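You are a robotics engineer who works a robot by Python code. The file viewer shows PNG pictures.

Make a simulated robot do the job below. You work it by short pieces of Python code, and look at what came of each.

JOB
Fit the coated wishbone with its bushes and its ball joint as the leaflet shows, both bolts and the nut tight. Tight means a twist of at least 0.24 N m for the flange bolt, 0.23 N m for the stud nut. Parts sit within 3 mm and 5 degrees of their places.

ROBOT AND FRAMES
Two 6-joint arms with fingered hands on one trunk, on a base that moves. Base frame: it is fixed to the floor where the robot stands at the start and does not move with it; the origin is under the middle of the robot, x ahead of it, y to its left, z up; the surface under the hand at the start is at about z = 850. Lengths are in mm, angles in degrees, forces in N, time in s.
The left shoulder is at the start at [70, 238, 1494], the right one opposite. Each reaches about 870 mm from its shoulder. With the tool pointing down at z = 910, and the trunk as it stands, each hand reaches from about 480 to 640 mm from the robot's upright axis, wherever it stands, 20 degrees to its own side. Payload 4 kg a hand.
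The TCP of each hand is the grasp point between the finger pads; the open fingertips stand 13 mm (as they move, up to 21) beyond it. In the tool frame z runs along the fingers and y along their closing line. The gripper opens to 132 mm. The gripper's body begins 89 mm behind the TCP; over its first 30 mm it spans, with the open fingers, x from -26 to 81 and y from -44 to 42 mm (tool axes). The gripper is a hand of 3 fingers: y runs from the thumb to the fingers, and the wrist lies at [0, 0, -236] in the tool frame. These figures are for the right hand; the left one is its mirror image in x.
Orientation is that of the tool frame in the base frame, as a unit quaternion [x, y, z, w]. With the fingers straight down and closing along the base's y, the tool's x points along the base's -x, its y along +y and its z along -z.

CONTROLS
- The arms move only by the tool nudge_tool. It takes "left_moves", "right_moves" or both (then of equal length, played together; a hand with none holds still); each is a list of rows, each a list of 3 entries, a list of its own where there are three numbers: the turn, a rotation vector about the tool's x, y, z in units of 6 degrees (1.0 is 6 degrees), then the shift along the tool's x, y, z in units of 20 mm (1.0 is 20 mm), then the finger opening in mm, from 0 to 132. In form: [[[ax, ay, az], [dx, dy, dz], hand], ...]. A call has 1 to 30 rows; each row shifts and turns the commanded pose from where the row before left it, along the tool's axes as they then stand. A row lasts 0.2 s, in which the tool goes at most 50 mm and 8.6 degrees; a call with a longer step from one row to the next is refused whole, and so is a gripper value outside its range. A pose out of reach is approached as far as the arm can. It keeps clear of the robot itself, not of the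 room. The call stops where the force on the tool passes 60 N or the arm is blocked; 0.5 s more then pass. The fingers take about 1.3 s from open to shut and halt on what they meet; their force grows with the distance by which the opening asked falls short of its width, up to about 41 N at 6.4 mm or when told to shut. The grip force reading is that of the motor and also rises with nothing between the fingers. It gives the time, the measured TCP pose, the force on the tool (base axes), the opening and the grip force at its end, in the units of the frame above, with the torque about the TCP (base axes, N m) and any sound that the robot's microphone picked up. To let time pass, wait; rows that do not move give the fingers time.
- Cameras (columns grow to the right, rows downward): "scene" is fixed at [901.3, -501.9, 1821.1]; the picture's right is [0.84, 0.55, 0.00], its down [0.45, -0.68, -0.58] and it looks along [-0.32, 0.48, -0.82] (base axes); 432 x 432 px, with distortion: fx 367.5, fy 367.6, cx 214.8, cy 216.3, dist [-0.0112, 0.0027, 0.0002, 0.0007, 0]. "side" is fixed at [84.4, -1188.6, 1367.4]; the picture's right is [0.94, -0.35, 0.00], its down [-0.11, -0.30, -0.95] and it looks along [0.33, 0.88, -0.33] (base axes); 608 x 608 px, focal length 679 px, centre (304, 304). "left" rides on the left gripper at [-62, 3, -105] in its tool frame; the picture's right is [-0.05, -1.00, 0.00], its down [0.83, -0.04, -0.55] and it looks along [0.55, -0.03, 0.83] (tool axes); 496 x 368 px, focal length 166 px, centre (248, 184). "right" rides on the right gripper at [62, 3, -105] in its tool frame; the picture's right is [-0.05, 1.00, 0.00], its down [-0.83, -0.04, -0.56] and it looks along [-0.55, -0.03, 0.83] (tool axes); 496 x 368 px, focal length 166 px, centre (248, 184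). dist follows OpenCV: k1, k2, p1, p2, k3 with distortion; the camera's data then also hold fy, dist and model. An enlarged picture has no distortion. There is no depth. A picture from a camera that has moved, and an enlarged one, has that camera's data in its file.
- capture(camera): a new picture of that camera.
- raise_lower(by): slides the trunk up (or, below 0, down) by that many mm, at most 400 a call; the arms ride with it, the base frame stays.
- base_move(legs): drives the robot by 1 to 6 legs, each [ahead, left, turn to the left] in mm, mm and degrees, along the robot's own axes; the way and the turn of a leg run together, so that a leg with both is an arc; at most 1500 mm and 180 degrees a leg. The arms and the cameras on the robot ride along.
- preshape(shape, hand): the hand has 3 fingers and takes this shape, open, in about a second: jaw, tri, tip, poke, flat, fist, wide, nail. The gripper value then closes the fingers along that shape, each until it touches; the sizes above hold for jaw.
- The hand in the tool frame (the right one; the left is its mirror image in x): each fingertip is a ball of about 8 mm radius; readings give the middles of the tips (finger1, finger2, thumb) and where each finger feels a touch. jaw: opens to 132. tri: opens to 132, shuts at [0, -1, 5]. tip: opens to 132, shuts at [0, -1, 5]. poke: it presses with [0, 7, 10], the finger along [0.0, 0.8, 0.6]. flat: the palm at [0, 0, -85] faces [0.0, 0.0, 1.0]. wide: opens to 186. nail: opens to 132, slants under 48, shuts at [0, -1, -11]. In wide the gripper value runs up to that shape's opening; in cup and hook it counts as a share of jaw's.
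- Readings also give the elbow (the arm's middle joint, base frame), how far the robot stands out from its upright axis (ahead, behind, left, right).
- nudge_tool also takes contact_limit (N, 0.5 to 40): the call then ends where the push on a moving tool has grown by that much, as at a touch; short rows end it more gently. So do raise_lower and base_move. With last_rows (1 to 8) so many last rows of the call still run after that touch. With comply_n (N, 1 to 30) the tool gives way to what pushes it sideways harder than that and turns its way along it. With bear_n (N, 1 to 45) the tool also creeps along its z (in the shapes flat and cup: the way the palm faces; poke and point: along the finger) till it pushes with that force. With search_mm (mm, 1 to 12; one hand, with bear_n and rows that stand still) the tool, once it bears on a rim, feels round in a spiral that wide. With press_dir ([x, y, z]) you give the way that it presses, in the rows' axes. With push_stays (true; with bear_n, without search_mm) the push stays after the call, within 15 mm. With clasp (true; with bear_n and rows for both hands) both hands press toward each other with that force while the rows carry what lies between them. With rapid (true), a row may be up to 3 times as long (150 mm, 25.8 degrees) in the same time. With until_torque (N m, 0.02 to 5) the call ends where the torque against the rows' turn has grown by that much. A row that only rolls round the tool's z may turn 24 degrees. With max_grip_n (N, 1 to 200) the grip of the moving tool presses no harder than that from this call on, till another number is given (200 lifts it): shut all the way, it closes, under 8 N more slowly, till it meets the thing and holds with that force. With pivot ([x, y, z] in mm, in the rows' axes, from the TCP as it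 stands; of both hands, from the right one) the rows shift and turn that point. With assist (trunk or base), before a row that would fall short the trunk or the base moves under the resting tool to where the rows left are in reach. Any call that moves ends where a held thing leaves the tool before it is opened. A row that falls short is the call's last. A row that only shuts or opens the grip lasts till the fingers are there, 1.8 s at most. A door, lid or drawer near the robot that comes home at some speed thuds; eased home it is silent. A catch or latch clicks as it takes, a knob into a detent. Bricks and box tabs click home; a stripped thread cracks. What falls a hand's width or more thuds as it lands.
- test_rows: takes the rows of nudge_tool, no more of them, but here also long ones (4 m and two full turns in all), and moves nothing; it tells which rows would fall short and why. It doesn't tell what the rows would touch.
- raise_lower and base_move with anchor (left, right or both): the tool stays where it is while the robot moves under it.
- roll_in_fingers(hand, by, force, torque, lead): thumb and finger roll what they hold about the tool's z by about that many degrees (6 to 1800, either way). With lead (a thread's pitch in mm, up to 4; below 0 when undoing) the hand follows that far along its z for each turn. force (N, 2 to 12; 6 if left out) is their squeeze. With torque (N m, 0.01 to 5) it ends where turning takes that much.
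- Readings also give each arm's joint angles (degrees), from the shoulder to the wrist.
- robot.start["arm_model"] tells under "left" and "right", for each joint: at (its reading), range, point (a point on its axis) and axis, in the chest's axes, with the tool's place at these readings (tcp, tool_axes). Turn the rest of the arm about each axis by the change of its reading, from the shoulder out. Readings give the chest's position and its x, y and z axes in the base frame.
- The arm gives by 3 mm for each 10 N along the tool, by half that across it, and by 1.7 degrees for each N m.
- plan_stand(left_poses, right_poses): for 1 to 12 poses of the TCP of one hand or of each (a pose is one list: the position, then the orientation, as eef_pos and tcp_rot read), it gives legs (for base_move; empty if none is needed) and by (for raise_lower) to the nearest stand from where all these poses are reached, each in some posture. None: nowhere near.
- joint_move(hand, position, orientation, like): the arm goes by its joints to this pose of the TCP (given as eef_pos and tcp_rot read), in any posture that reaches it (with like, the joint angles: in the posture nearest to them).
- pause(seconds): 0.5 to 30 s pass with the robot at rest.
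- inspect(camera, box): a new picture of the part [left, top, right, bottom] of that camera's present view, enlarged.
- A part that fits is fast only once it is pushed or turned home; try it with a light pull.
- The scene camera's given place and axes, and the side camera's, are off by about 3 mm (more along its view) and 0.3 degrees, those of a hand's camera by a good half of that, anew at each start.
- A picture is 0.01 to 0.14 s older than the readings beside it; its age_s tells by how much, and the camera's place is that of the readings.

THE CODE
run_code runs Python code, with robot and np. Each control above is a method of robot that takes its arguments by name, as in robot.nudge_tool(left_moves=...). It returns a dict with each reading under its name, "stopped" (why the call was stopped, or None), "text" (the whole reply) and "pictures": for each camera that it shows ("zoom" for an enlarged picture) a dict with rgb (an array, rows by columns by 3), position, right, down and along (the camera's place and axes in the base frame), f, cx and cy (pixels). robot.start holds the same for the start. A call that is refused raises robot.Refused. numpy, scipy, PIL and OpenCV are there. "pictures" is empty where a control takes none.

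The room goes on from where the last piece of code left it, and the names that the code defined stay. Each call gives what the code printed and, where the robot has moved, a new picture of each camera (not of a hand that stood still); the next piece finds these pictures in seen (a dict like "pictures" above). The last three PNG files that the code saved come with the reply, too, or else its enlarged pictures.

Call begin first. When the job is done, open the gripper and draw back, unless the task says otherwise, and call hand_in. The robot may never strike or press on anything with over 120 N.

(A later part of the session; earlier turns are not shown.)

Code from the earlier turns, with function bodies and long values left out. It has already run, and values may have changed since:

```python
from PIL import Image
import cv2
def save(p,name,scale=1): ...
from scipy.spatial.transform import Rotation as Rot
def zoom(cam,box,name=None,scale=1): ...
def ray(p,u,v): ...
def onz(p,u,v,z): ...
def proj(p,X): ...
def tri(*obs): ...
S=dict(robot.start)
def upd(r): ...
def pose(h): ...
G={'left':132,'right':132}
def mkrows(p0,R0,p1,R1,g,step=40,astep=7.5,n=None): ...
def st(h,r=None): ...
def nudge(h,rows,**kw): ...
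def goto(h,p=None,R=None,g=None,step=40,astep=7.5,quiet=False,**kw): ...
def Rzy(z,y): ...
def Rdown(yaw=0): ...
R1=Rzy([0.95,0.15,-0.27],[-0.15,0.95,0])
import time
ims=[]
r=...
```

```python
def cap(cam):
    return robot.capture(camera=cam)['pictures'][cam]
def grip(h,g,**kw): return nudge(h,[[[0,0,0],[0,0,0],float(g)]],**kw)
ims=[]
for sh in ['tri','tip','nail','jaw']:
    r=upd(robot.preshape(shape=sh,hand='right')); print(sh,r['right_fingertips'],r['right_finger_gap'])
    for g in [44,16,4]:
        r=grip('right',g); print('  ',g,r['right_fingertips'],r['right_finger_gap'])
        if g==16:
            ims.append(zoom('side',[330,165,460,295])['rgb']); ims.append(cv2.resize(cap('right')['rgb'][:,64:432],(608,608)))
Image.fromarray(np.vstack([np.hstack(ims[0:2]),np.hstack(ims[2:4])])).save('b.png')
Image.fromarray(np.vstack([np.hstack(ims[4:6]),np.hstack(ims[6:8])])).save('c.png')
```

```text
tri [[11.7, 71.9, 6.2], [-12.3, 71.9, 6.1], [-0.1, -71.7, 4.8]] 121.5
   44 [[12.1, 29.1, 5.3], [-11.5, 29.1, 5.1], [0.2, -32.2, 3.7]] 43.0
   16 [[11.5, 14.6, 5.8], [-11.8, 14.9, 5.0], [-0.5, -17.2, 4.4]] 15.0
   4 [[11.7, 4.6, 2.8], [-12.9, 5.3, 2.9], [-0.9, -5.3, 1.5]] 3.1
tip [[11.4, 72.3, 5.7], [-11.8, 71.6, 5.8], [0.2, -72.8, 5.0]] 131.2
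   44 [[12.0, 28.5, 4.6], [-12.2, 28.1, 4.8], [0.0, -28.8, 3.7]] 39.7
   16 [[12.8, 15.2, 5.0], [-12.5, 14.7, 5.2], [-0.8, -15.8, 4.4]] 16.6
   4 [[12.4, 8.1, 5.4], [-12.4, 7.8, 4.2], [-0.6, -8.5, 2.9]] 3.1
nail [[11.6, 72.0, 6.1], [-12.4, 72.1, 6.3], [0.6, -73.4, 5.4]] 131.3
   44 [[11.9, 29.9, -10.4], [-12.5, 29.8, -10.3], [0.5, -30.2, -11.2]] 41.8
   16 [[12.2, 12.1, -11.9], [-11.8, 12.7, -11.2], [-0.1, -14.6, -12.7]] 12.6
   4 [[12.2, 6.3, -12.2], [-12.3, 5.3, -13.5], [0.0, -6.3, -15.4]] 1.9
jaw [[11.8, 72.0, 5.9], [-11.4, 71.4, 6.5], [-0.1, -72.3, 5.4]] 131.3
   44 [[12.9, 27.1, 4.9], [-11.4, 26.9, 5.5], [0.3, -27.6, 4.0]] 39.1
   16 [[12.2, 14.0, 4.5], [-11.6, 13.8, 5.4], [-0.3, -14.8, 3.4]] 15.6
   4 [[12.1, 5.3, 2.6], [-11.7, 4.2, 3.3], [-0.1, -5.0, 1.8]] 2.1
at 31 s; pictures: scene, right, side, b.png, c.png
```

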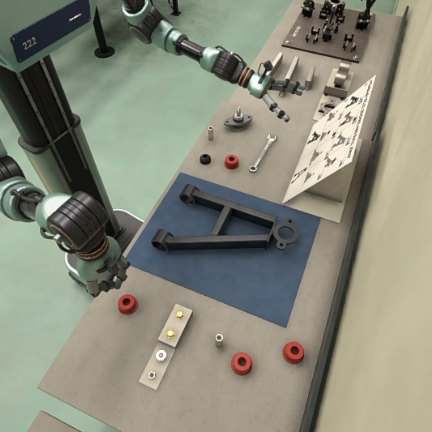

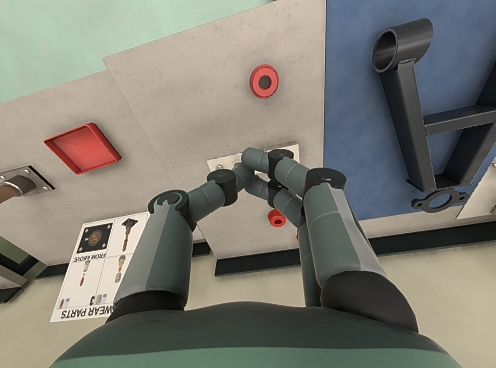

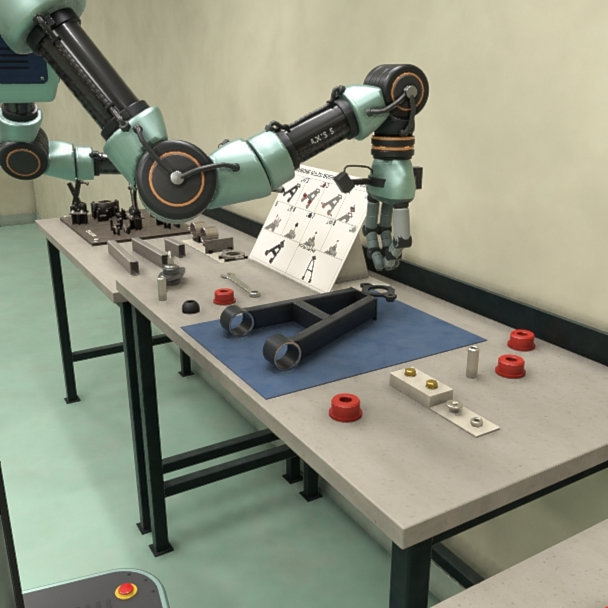

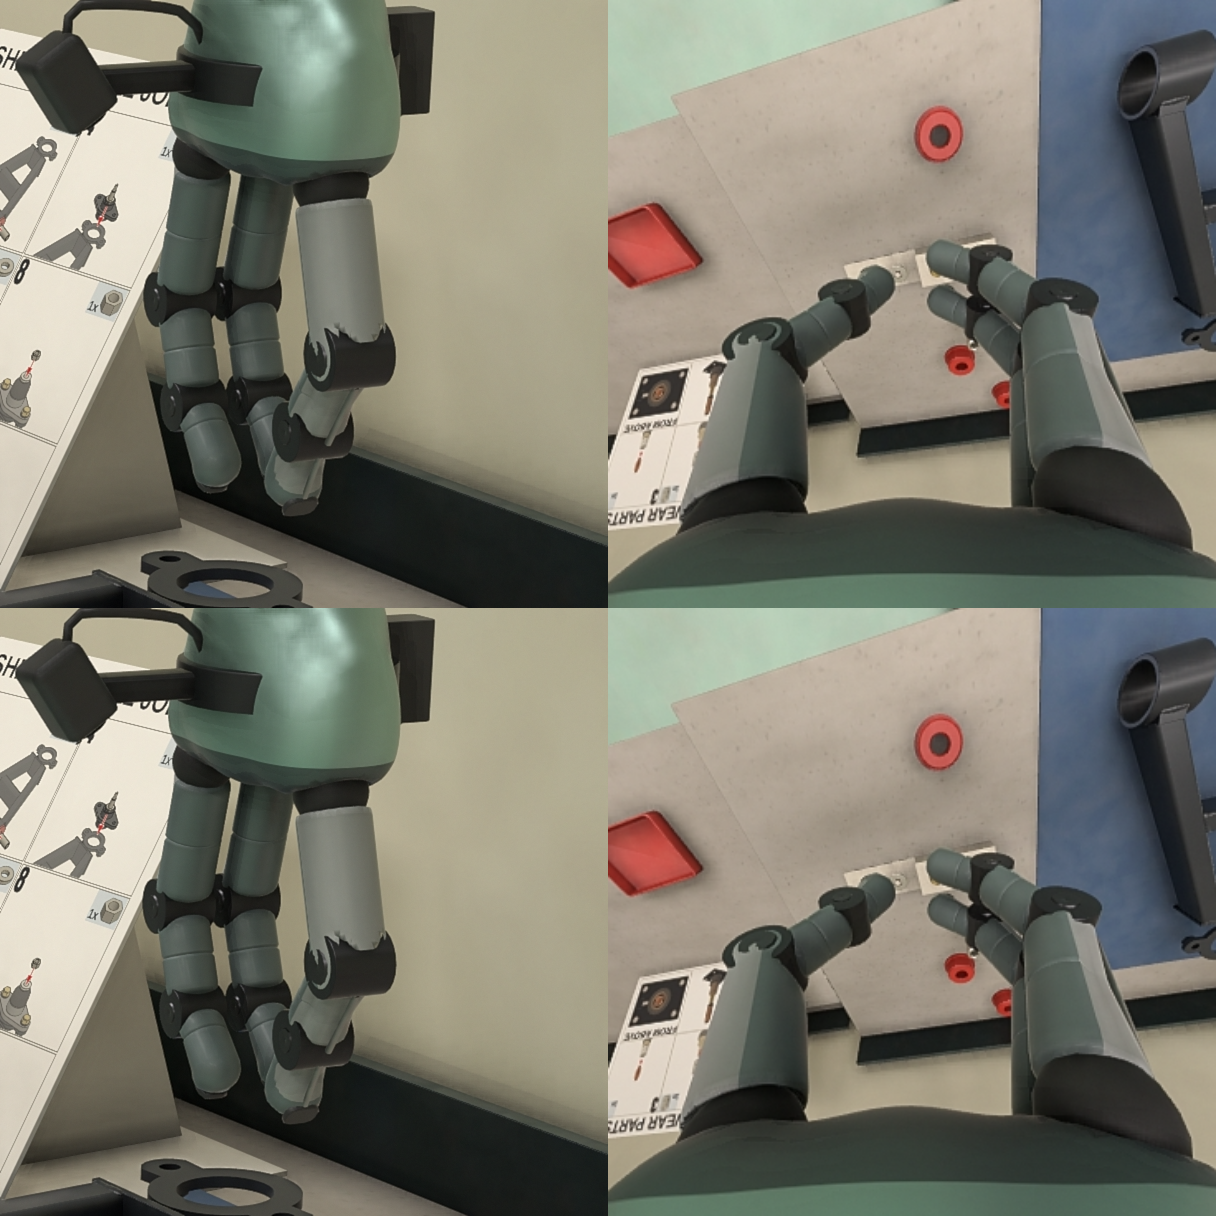

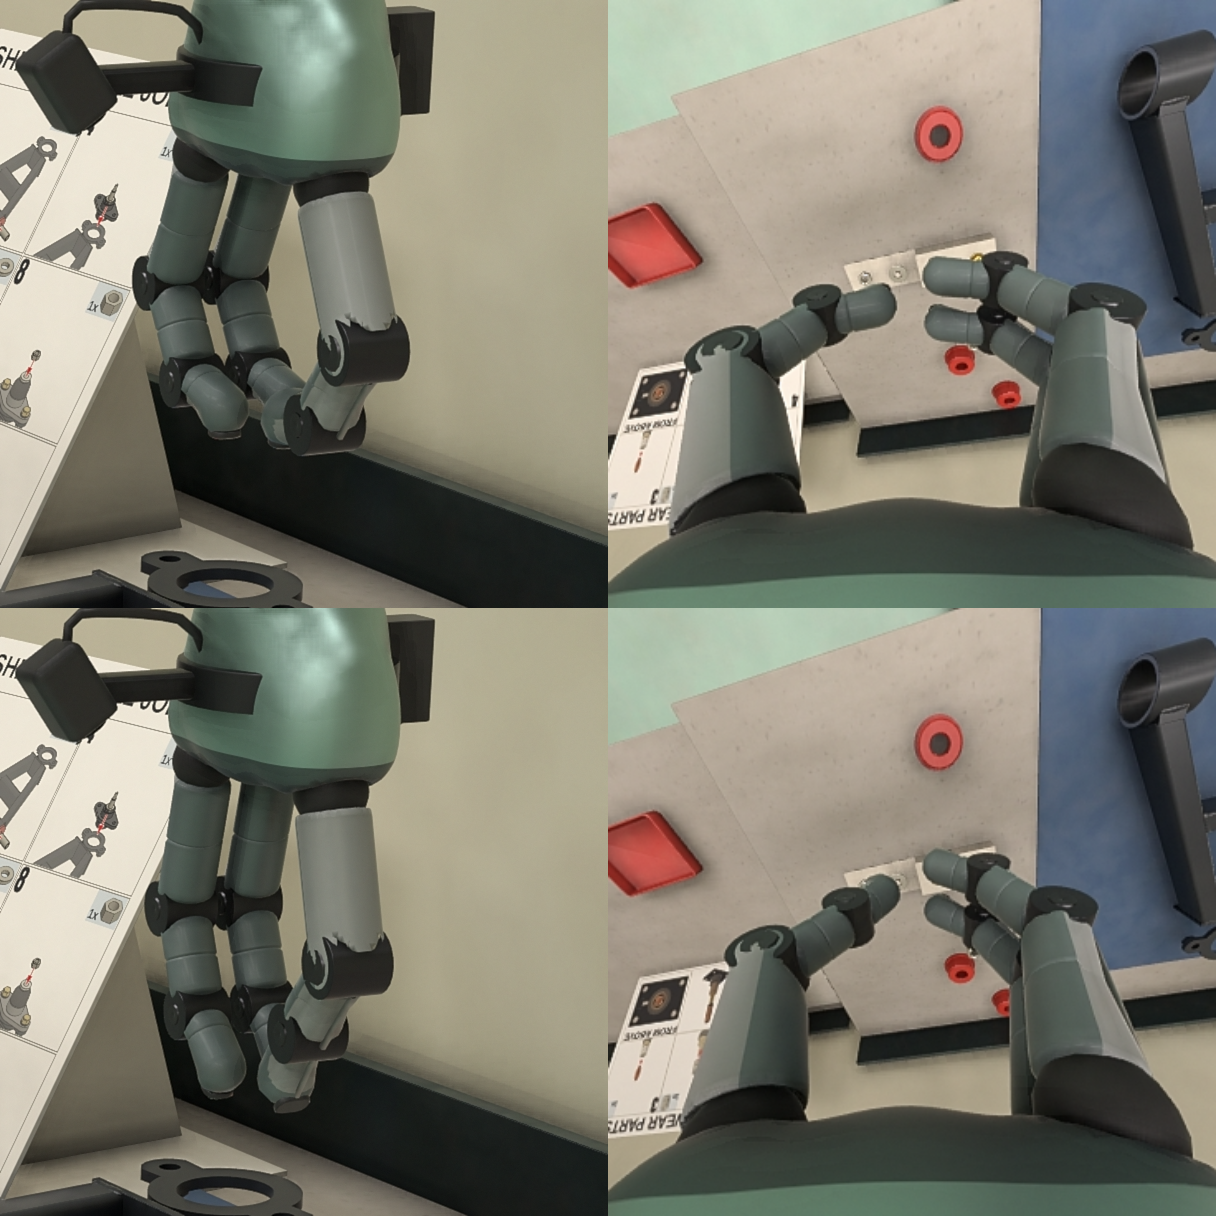

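```python
from scipy.optimize import least_squares
AM=robot.start['arm_model']
def fk_chest(h,q,pts=False):
    m=AM[h]; R=np.eye(3); t=np.zeros(3); P=[]
    for i in range(7):
        ax=np.array(m['axis'][i]); pt=np.array(m['point'][i]); P.append(R@pt+t)
        if np.linalg.norm(ax)<.5: continue
        Ri=Rot.from_rotvec(ax/np.linalg.norm(ax)*np.radians(q[i]-m['at'][i])).as_matrix()
        t=R@(pt-Ri@pt)+t; R=R@Ri
    p=R@np.array(m['tcp'])+t; Rt=R@np.array(m['tool_axes']).T
    return (p,Rt,np.array(P)) if pts else (p,Rt)
def chest(): return np.array(S['chest position']),np.array(S['chest axes']).T
def fk(h,q,ch=None):
    c,Rc=ch or chest(); p,R,P=fk_chest(h,q,True); return c+Rc@p,Rc@R,c+P@Rc.T
for h in['left','right']:
    p,R,P=fk(h,S[h+'_joint angles']); print(p,S[h+'_eef_pos'],np.degrees((Rot.from_matrix(R).inv()*pose(h)[1]).magnitude()));print(P)
IDX=[0,1,3,4,5,6]
def ik(h,p,R,q0=None,ch=None):
    q0=np.array(S[h+'_joint angles'] if q0 is None else q0,float); rg=np.array(AM[h]['range'])[IDX]
    Rm=R.as_matrix()
    def f(x):
        q=np.zeros(7);q[IDX]=x;pp,RR,_=fk(h,q,ch)
        return np.r_[pp-p,200*Rot.from_matrix(RR.T@Rm).as_rotvec()]
    s=least_squares(f,np.clip(q0[IDX],rg[:,0]+.01,rg[:,1]-.01),bounds=(rg[:,0],rg[:,1]),max_nfev=60)
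    q=np.zeros(7);q[IDX]=s.x
    return q,float(np.linalg.norm(s.fun)),float(min((s.x-rg[:,0]).min(),(rg[:,1]-s.x).min()))
def mkch(x=0,y=0,dz=0,yaw=0): return np.array([x+3,y,1493.5+dz]),Rot.from_euler('z',yaw,degrees=True).as_matrix()
zA=zoom('side',[295,357,396,458],'a.png',1.5)
zE=zoom('side',[212,285,313,386],'b.png',1.5)
zS=zoom('scene',[140,180,212,252],'c.png',2)
```

```text
[ 585.87  411.86 1102.5 ] [588.5, 412.1, 1099.4] 0.2853820219788102
[[  69.2   169.3  1493.63]
 [  69.22  239.1  1493.61]
 [  53.68  283.   1409.52]
 [  46.82  385.48 1207.73]
 [ 147.07  391.95 1176.27]
 [ 360.88  377.11 1166.2 ]
 [ 413.22  385.16 1151.32]]
[ 530.65 -343.13 1105.99] [533.8, -342.7, 1105.0] 0.11200058379307896
[[  69.2  -166.4  1493.89]
 [  69.2  -236.2  1493.91]
 [ 110.32 -264.91 1411.89]
 [ 233.11 -331.69 1233.89]
 [ 336.52 -341.42 1250.93]
 [ 530.69 -343.03 1342.29]
 [ 530.65 -343.03 1287.29]]
at 31 s; pictures: a.png, b.png, c.png
```

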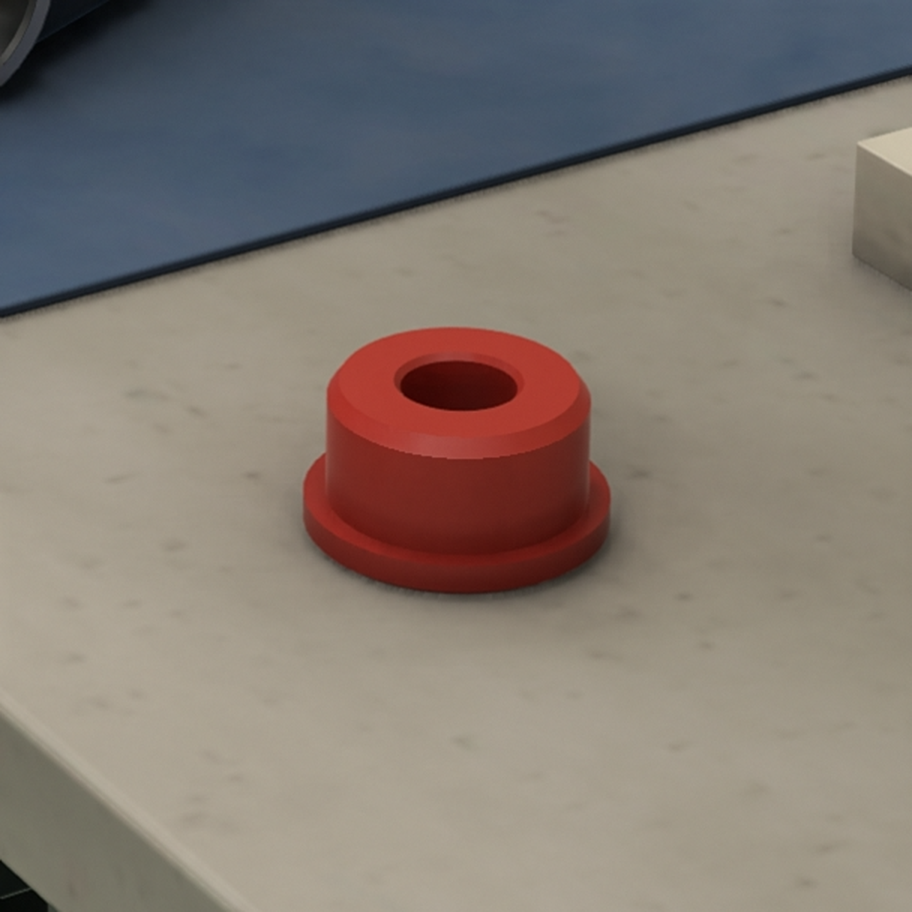

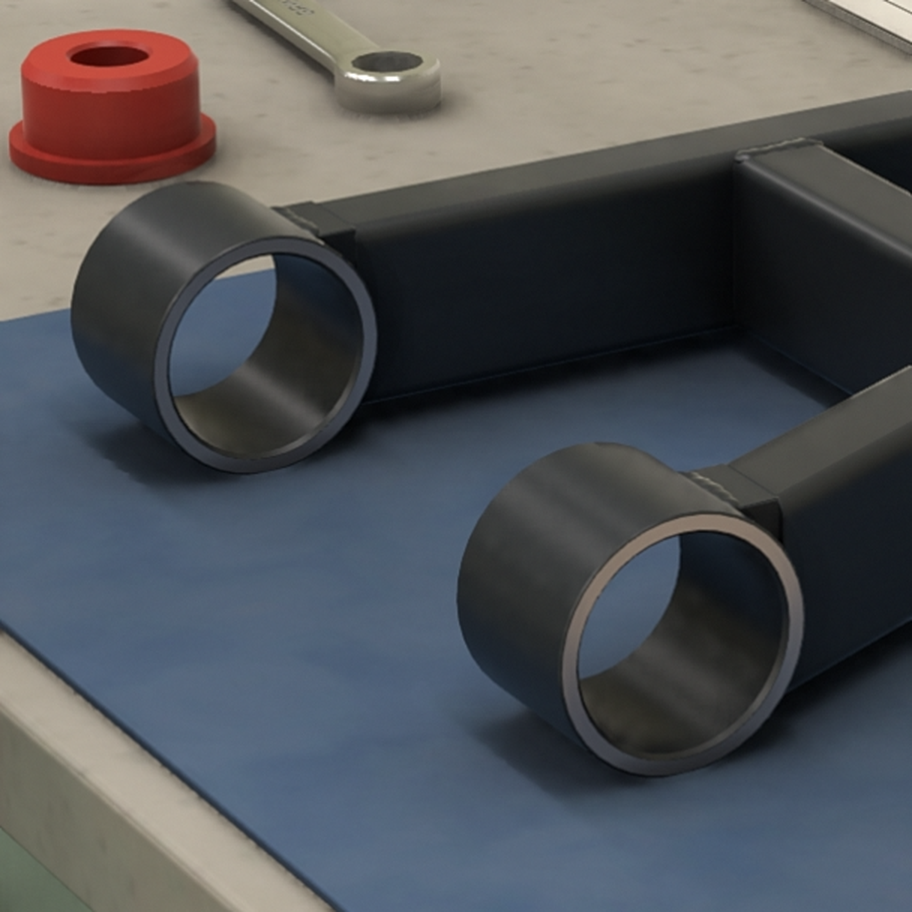

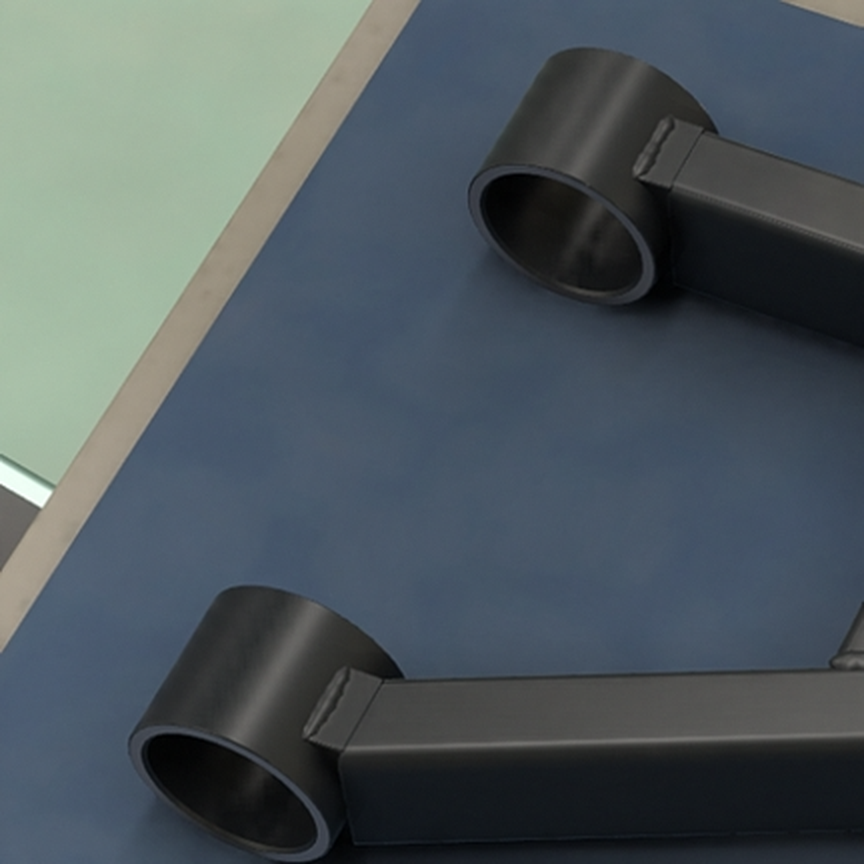

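```python
upd(robot.preshape(shape='jaw',hand='right'))
G['right']=132
goto('left',[500,230,1060],Rdown(10))
goto('left',[470,150,1000],Rdown(10))
goto('right',[490,-300,1000],Rdown(0))
```

```text
left t 35.3 p [ 502.4  227.4 1060.4] z [ 0.  0. -1.] y [-0.17  0.98 -0.  ] F [0.4, 0.1, -0.1] T [0.02, -0.01, -0.02] gap 131.9 gf 0.1 stop None
   err [ 2.4 -2.6  0.4] 0.23
left t 36.8 p [ 482.1  183.1 1026.8] z [ 0.01  0.   -1.  ] y [-0.17  0.98  0.  ] F [0.4, -1.0, -0.3] T [0.01, -0.02, 0.03] gap 131.9 gf 0.0 stop None
   err [12.1 33.1 26.8] 0.36
right t 38.1 p [ 491.4 -298.8  999.3] z [-0.  0. -1.] y [0. 1. 0.] F [-0.1, 0.3, -1.0] T [-0.04, -0.02, 0.0] gap 131.0 gf 0.1 stop None
   err [ 1.4  1.2 -0.7] 0.11
at 38 s; pictures: scene, right, left, side
```

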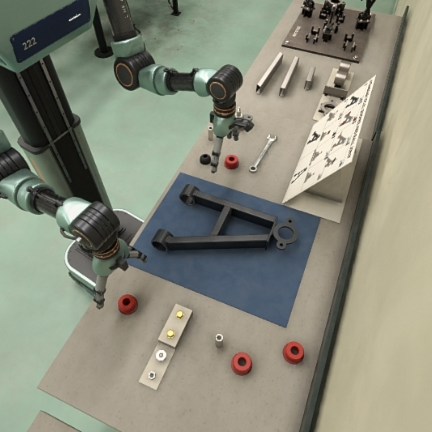

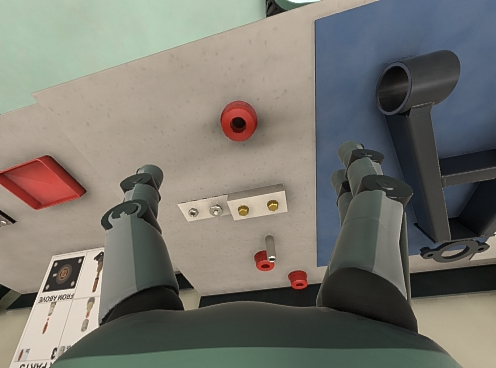

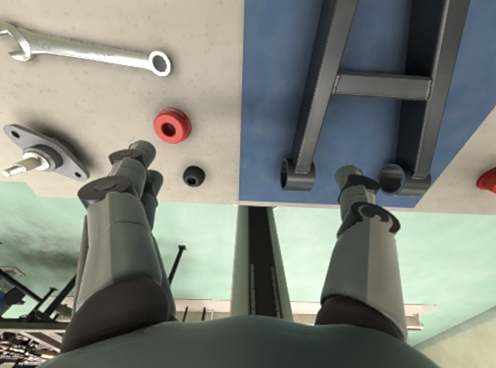

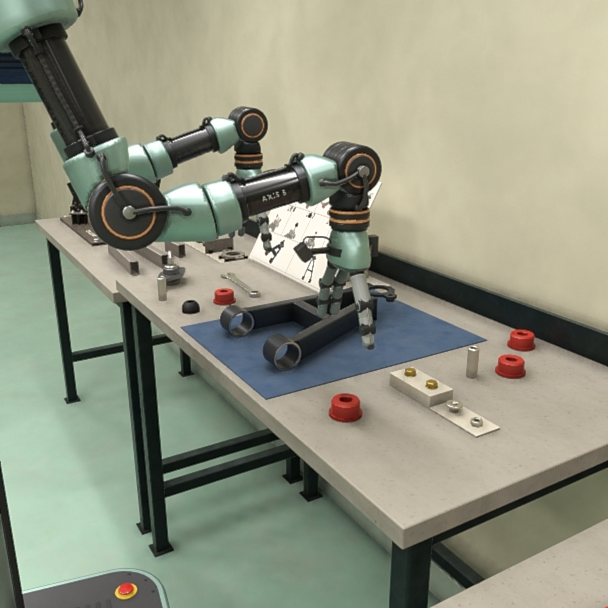

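```python
print(S['left_joint angles'],S['left_elbow'])
p0,R0=pose('left'); print(robot.test_rows(left_moves=mkrows(p0,R0,np.array([470,150,1000.]),R0,132))['text'])
from scipy.ndimage import map_coordinates, gaussian_filter
FULL={'scene':(432,432),'side':(608,608),'left':(496,368),'right':(496,368)}
CAMFIX={}
def fixcam(p,cam):
    p=dict(p); p['cam']=cam
    if cam in CAMFIX:
        d=CAMFIX[cam]; M=np.stack([p['right'],p['down'],p['along']],1)
        p['position']=np.array(p['position'])+M@d[:3]; M=M@Rot.from_rotvec(np.radians(d[3:])).as_matrix()
        p['right'],p['down'],p['along']=M.T
    return p
def zat(cam,X,mm,raw=False,full=None):
    p=full or cap(cam); u,v=proj(p,X); W,H=FULL[cam]
    w=(np.array(X)-p['position'])@p['along']
    bw=min(W,max(W/6,mm*p['f']/w)); bh=bw*H/W
    l=np.clip(u-bw/2,0,W-bw); t=np.clip(v-bh/2,0,H-bh)
    z=zoom(cam,[round(l),round(t),round(l+bw),round(t+bh)]); z['cam']=cam; z['tcp']={h:pose(h) for h in('left','right')}
    return z if raw else fixcam(z,cam)
def basis(a):
    a=np.array(a,float);a/=np.linalg.norm(a); e=np.array([0,0,1.]) if abs(a[2])<.8 else np.array([1.,0,0])
    u=np.cross(a,e);u/=np.linalg.norm(u); return a,u,np.cross(a,u)
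def circ(c,a,r,n=72):
    a,u,v=basis(a); t=np.linspace(0,2*np.pi,n,endpoint=False)
    return np.array(c)+r*(np.outer(np.cos(t),u)+np.outer(np.sin(t),v))
def overlay(p,curves,scale=2,pts=None):
    im=cv2.resize(p['rgb'].astype(np.uint8),None,fx=scale,fy=scale,interpolation=cv2.INTER_CUBIC).copy()
    for C in curves:
        for u,v in proj(p,np.atleast_2d(C)):
            if abs(u)<1e4 and abs(v)<1e4: cv2.circle(im,(int(round(u*scale*16)),int(round(v*scale*16))),16,(0,255,0),-1,cv2.LINE_AA,4)
    if pts is not None:
        for u,v in pts: cv2.circle(im,(int(round(u*scale*16)),int(round(v*scale*16))),16,(255,255,0),-1,cv2.LINE_AA,4)
    return im
def tile(ims,name,cols=2,h=620):
    ims=[cv2.resize(np.asarray(i,np.uint8),(int(i.shape[1]*h/i.shape[0]),h),interpolation=cv2.INTER_AREA if i.shape[0]>h else cv2.INTER_CUBIC) for i in ims]
    rows=[np.hstack(ims[i:i+cols]) for i in range(0,len(ims),cols)]; W=max(r.shape[1] for r in rows)
    Image.fromarray(np.vstack([np.pad(r,((0,0),(0,W-r.shape[1]),(0,0))) for r in rows])).save(name)
A0=np.array([489,-308,862.]); ER=np.array([442,-104,876.]); EL=np.array([413,82,876.])
pA=[zat(c,A0,80) for c in('right','side','scene')]
pER=[zat(c,ER,90) for c in('right','left','side','scene')]
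pEL=[zat(c,EL,90) for c in('left','side','scene')]
tile([p['rgb'] for p in pA],'a.png'); tile([p['rgb'] for p in pER],'b.png'); tile([p['rgb'] for p in pEL],'c.png')
print([p['rgb'].shape for p in pA])
```

```text
[12.9, -9.8, 0.0, 95.5, -10.0, -108.0, 99.0] [168.7, 185.3, 1194.2]
left hand would fall short: row 1, 2 (row 1: the arm would meet the robot's body; short by 20.0 mm and 0.0 degrees; no clear posture reaches the last pose from here; it does with the base -100.0 mm ahead and 0.0 to the left; it does with the tool turned by [-15.0, -3.0, 0.0] degrees about the base axes; with assist the robot looks for a place from which the rows are in reach)
left fingertips at the last pose, as now bent (base frame): [[469.0, 227.0, 996.0], [446.0, 222.0, 996.0], [484.0, 78.0, 997.0]]
[(368, 496, 3), (608, 608, 3), (432, 432, 3)]
at 38 s; pictures: scene, side, a.png, b.png, c.png
```

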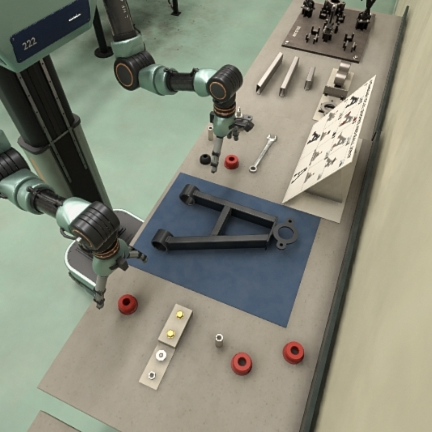

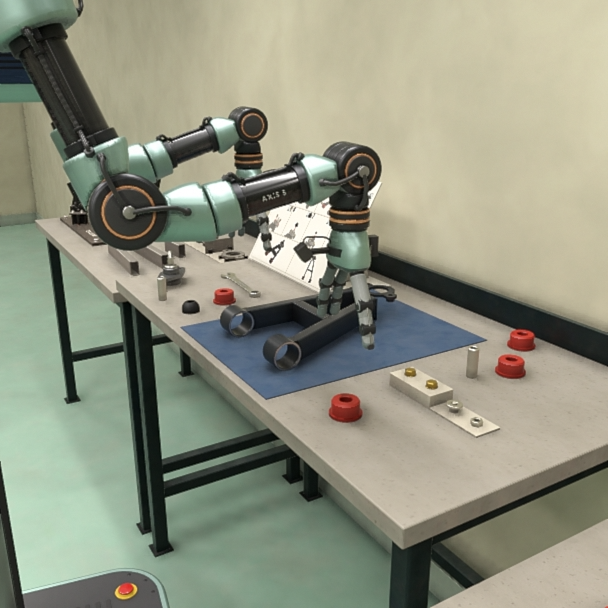

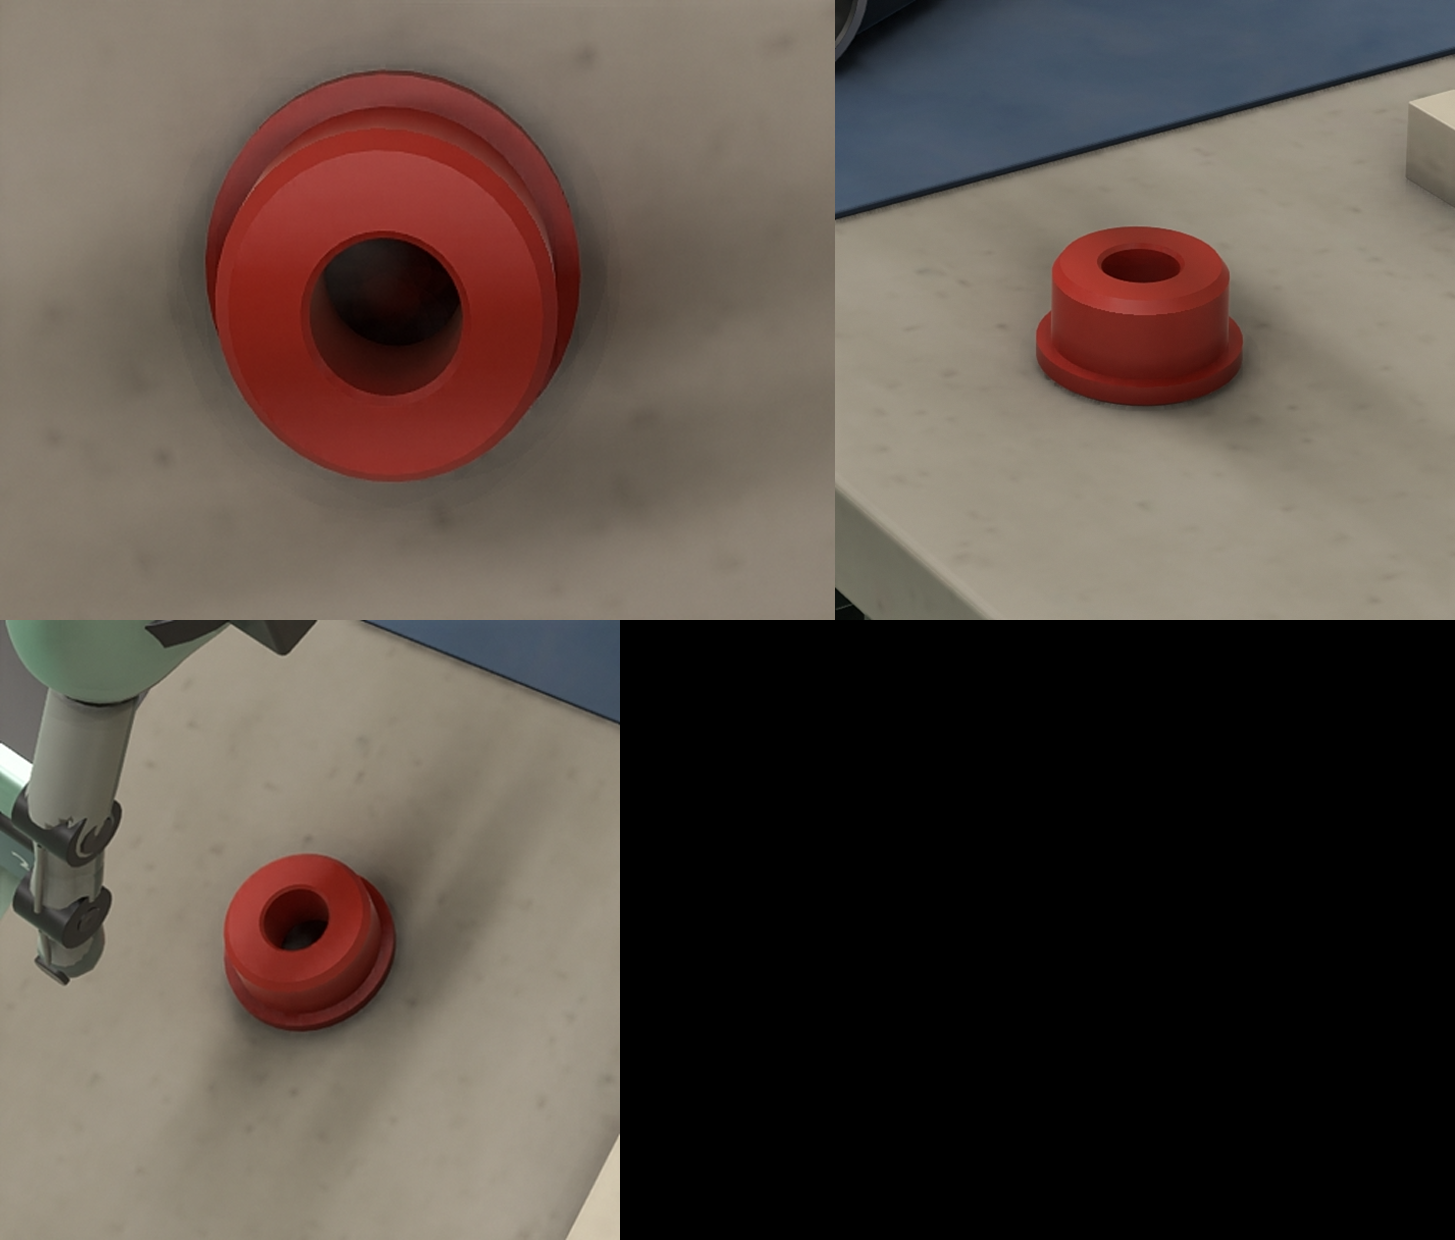

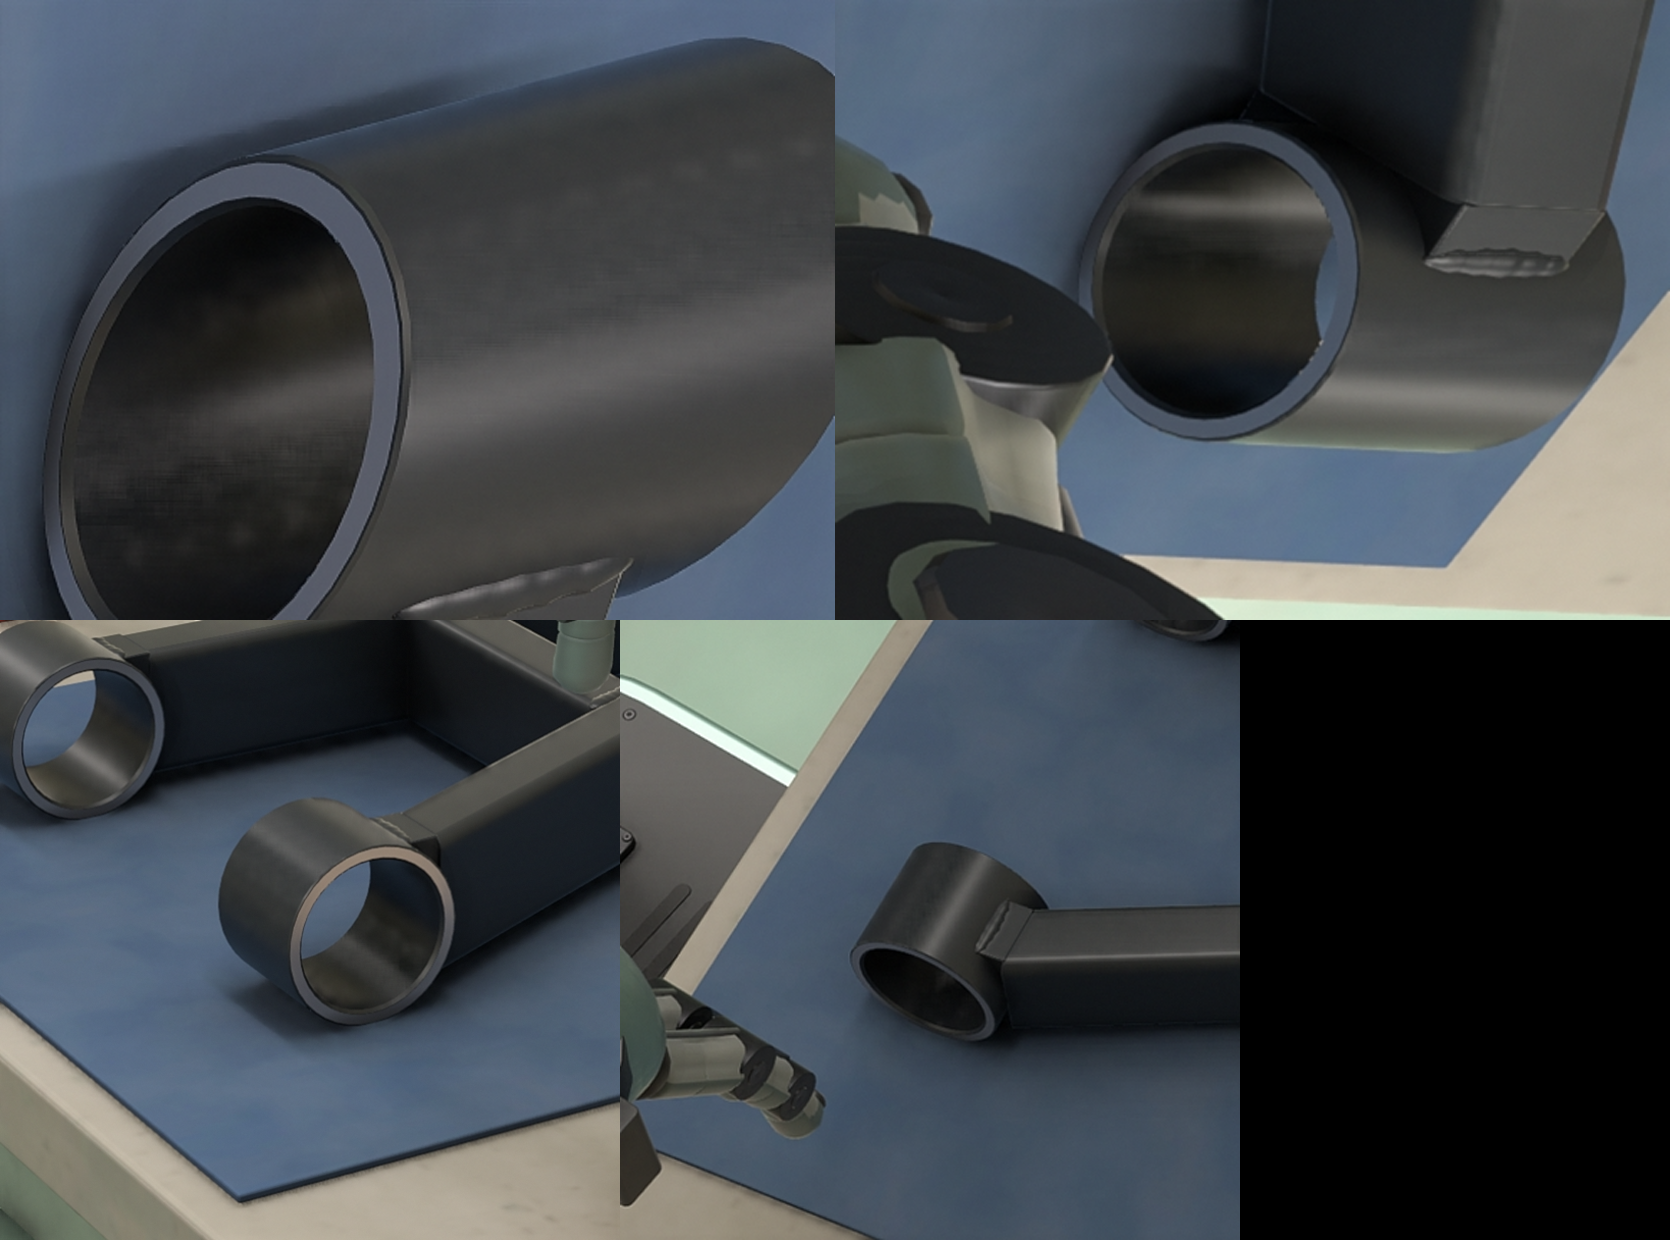

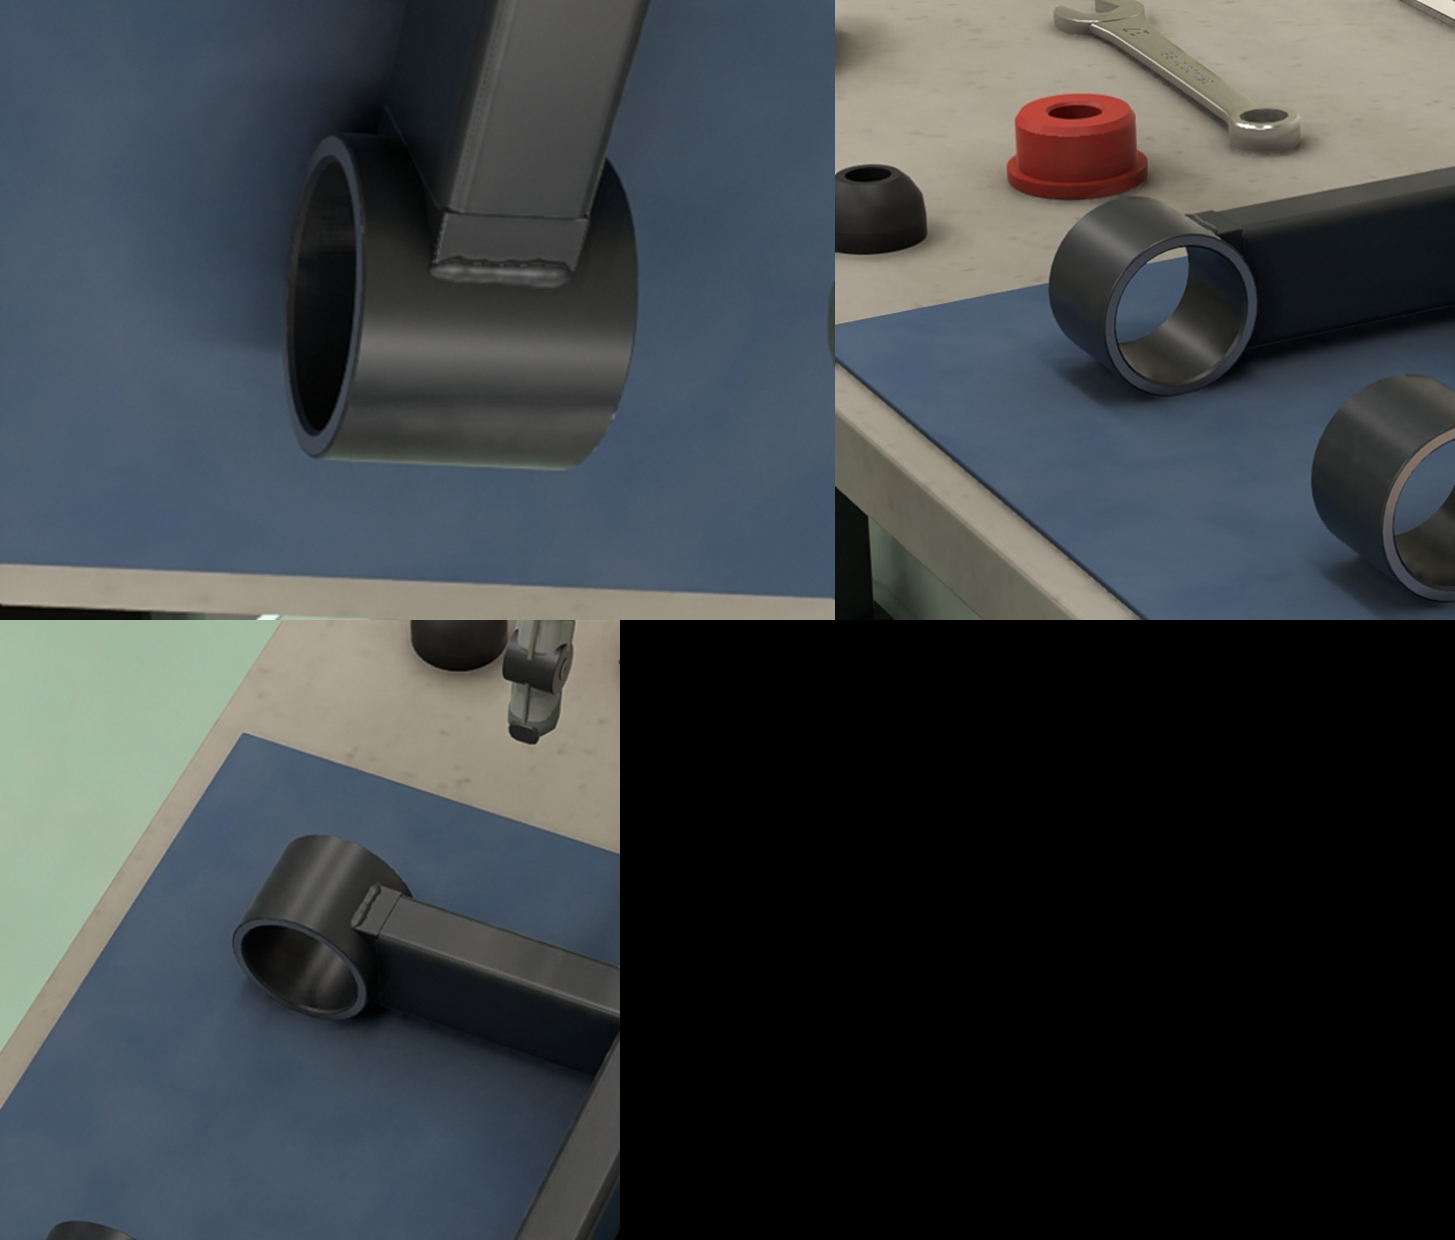

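```python
def inpoly(P,r,s):
    ins=np.zeros(r.shape,bool)
    for i in range(len(P)):
        r1,s1=P[i];r2,s2=P[(i+1)%len(P)]
        if s1==s2: continue
        ins^=((s1>s)!=(s2>s))&(r<(r2-r1)*(s-s1)/(s2-s1)+r1)
    return ins
def bas2(a,ref):
    a=np.array(a,float);a=a/np.linalg.norm(a);u=ref-a*(a@ref);u=u/np.linalg.norm(u);return a,u,np.cross(a,u)
def spts(parts,sm,refs):
    X=np.zeros((len(sm),3));T=np.zeros((len(sm),3))
    for k,pt in enumerate(parts):
        m=sm[:,0]==k
        if not m.any(): continue
        c,a,P=pt[:3];P=np.array(P,float);a,u,v=bas2(a,refs[k])
        i=sm[m,1].astype(int);t=sm[m,2][:,None];th=sm[m,3]
        d=P[(i+1)%len(P)]-P[i];q=P[i]+d*t
        e=np.outer(np.cos(th),u)+np.outer(np.sin(th),v)
        X[m]=c+e*q[:,:1]+a*q[:,1:]
        T[m]=np.where(t==0,np.cross(a,e),e*d[:,:1]+a*d[:,1:])
    return X,T/np.maximum(1e-9,np.linalg.norm(T,axis=1))[:,None]
def samples(parts,p,refs,n=64):
    o=np.array(p['position']);sm=[]
    for k,pt in enumerate(parts):
        c,a,P=pt[:3];P=np.array(P,float);a,u,v=bas2(a,refs[k]);use=pt[3] if len(pt)>3 else range(len(P))
        w=o-c;ws=w@a;wr=np.hypot(w@u,w@v);ph=np.arctan2(w@v,w@u)
        for i in range(len(P)):
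            if P[i][0]>0 and i in use:
                sm+=[(k,i,0,t) for t in np.linspace(0,2*np.pi,n,endpoint=False)]
            d=P[(i+1)%len(P)]-P[i]
            if len(use) and abs(d[1])>1.5 and P[i][0]>0 and d[1]>0:
                cs=(P[i][0]+(ws-P[i][1])*d[0]/d[1])/wr
                if abs(cs)<1:
                    m=max(1,int(abs(d[1])/1.5))
                    sm+=[(k,i,(j+.5)/m,ph+sg*np.arccos(cs)) for j in range(m) for sg in(-1,1)]
    sm=np.array(sm,float);X,T=spts(parts,sm,refs)
    D=o-X;D/=np.linalg.norm(D,axis=1)[:,None]
    Q=X[:,None]+D[:,None]*np.r_[np.arange(.4,6,.4),np.arange(6,90,1.)][None,:,None];vis=np.ones(len(X),bool)
    for pt in parts:
        c,a,P=pt[:3];a=np.array(a)/np.linalg.norm(a);s=(Q-c)@a;r=np.linalg.norm(Q-c-s[...,None]*a,axis=-1)
        vis&=~(inpoly(P,r+.03,s)&inpoly(P,r-.03,s)).any(1)
    uv=proj(p,X);H,W=p['rgb'].shape[:2]
    vis&=(uv[:,0]>4)&(uv[:,0]<W-4)&(uv[:,1]>4)&(uv[:,1]<H-4)
    if 'mask' in p: vis&=p['mask'](uv,X)
    return sm[vis]
def findedges(p,X,T,win):
    if 'sm' not in p: p['sm']=gaussian_filter(np.sqrt(p['rgb'].astype(float))*16,(.8,.8,0))
    uv=proj(p,X);t=proj(p,X+T*.1)-uv;t/=np.maximum(1e-9,np.linalg.norm(t,axis=1))[:,None];nn=np.stack([-t[:,1],t[:,0]],1)
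    ks=np.arange(-win-1,win+1.01,.25)
    I=0
    for o in(-1.5,0,1.5):
        Q=uv[:,None]+nn[:,None]*ks[None,:,None]+t[:,None]*o-.5
        I=I+np.stack([map_coordinates(p['sm'][...,c],[Q[...,1],Q[...,0]],order=1,mode='nearest') for c in range(3)],-1)/3
    g=np.linalg.norm(I[:,4:]-I[:,:-4],axis=-1);kk=ks[2:-2]
    loc=np.zeros_like(g,bool);loc[:,1:-1]=(g[:,1:-1]>=g[:,2:])&(g[:,1:-1]>=g[:,:-2])
    sc_=np.where(loc,np.sqrt(g)*np.exp(-.5*(kk/(win*.7))**2),0);j=sc_.argmax(1);ar=np.arange(len(j))
    gg=g[ar,j];ok=(sc_[ar,j]>0)&(gg>2.5)
    return uv+nn*kk[j][:,None],nn,np.where(ok,np.sqrt(np.minimum(gg,16)/16),0)
def fit(model,x0,pics,wins=(3,2,1.2,.8,.6),sig=None,camf=None,show=None,n=64,cols=2):
    # wins in mm; model(x,i)->parts ; camf(x,i,p)->picture with moved camera
    x=np.array(x0,float);x0=x.copy();camf=camf or (lambda x,i,p:p)
    for wmm in wins:
        ob=[]
        for i,p in enumerate(pics):
            if 'sm' not in p: p['sm']=gaussian_filter(np.sqrt(p['rgb'].astype(float))*16,(.8,.8,0))
            parts=model(x,i);refs=[basis(pt[1])[1] for pt in parts];q=camf(x,i,p)
            sm=samples(parts,q,refs,n);X,T=spts(parts,sm,refs)
            pm=q['f']/np.mean((X-q['position'])@q['along'])
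            ob.append((sm,refs,pm)+findedges(q,X,T,max(1.5,wmm*pm)))
        def f(x,sep=False):
            o=[]
            for i,(p,(sm,refs,pm,e,nn,w)) in enumerate(zip(pics,ob)):
                X,_=spts(model(x,i),sm,refs);o.append(((proj(camf(x,i,p),X)-e)*nn).sum(1)*w/pm)
            if sep: return o
            r=np.concatenate(o)/(wmm*.3); r=np.sign(r)*np.sqrt(np.log1p(r*r))*(wmm*.3)/.4
            return r if sig is None else np.r_[r,(x-x0)/np.array(sig)]
        x=least_squares(f,x,x_scale='jac',max_nfev=15).x
    print('fit med/n',[(round(float(np.median(np.abs(r[o[5]>0]))),2),int((o[5]>0).sum())) for r,o in zip(f(x,True),ob)])
    if show: tile([overlay(camf(x,i,p),[spts(model(x,i),ob[i][0],ob[i][1])[0]]) for i,p in enumerate(pics)],show,cols,620 if len(pics)<=4 else 420)
    return x
def shiftcam(p,du,dv):
    q=dict(p);q['position']=np.array(p['position'])+np.array(p['right'])*du+np.array(p['down'])*dv;return q
def bushP(rf=22.5,tf=5,rb=19.3,L=24,cr=2,cl=2.5,ri=8.3,ci=.8): return [(ri,0),(rf,0),(rf,tf),(rb,tf),(rb,L-cl),(rb-cr,L),(ri+ci,L),(ri,L-ci)]
Z=np.array([0,0,1.])
print(tri((pA[0],385*.5935,316*.5935),(pA[1],(1140-835)*.9806,264*.9806),(pA[2],294*.6968,298*.6968)))
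T0=tri((pA[0],385*.5935,316*.5935),(pA[1],(1140-835)*.9806,264*.9806),(pA[2],294*.6968,298*.6968))[0]
def c0(p,u,v):
    o,d=ray(p,u,v); e=(T0-o)-d*((T0-o)@d); return [e@p['right'],e@p['down']]
off=c0(pA[0],385*.5935,316*.5935)+c0(pA[1],(1140-835)*.9806,264*.9806)+c0(pA[2],294*.6968,298*.6968)
x=fit(lambda x,i:[(T0-Z*x[3],Z,bushP(*x[:8]))],[22.5,5,19.3,24,2,2.5,8.3,.8]+off,pA,wins=(1.5,1,.7,.5,.4),camf=lambda x,i,p:shiftcam(p,*x[8+2*i:10+2*i]),show='a.png');print(x)
```

```text
(array([ 486.66, -310.74,  875.96]), [1.34, 1.15, 1.62])
fit med/n [(0.05, 318), (0.05, 239), (0.09, 304)]
[22.79  5.57 20.95 22.86  1.06 -1.13 10.19  0.01  0.84  0.54  0.56  0.21 -2.14 -1.23]
at 38 s; pictures: a.png
```

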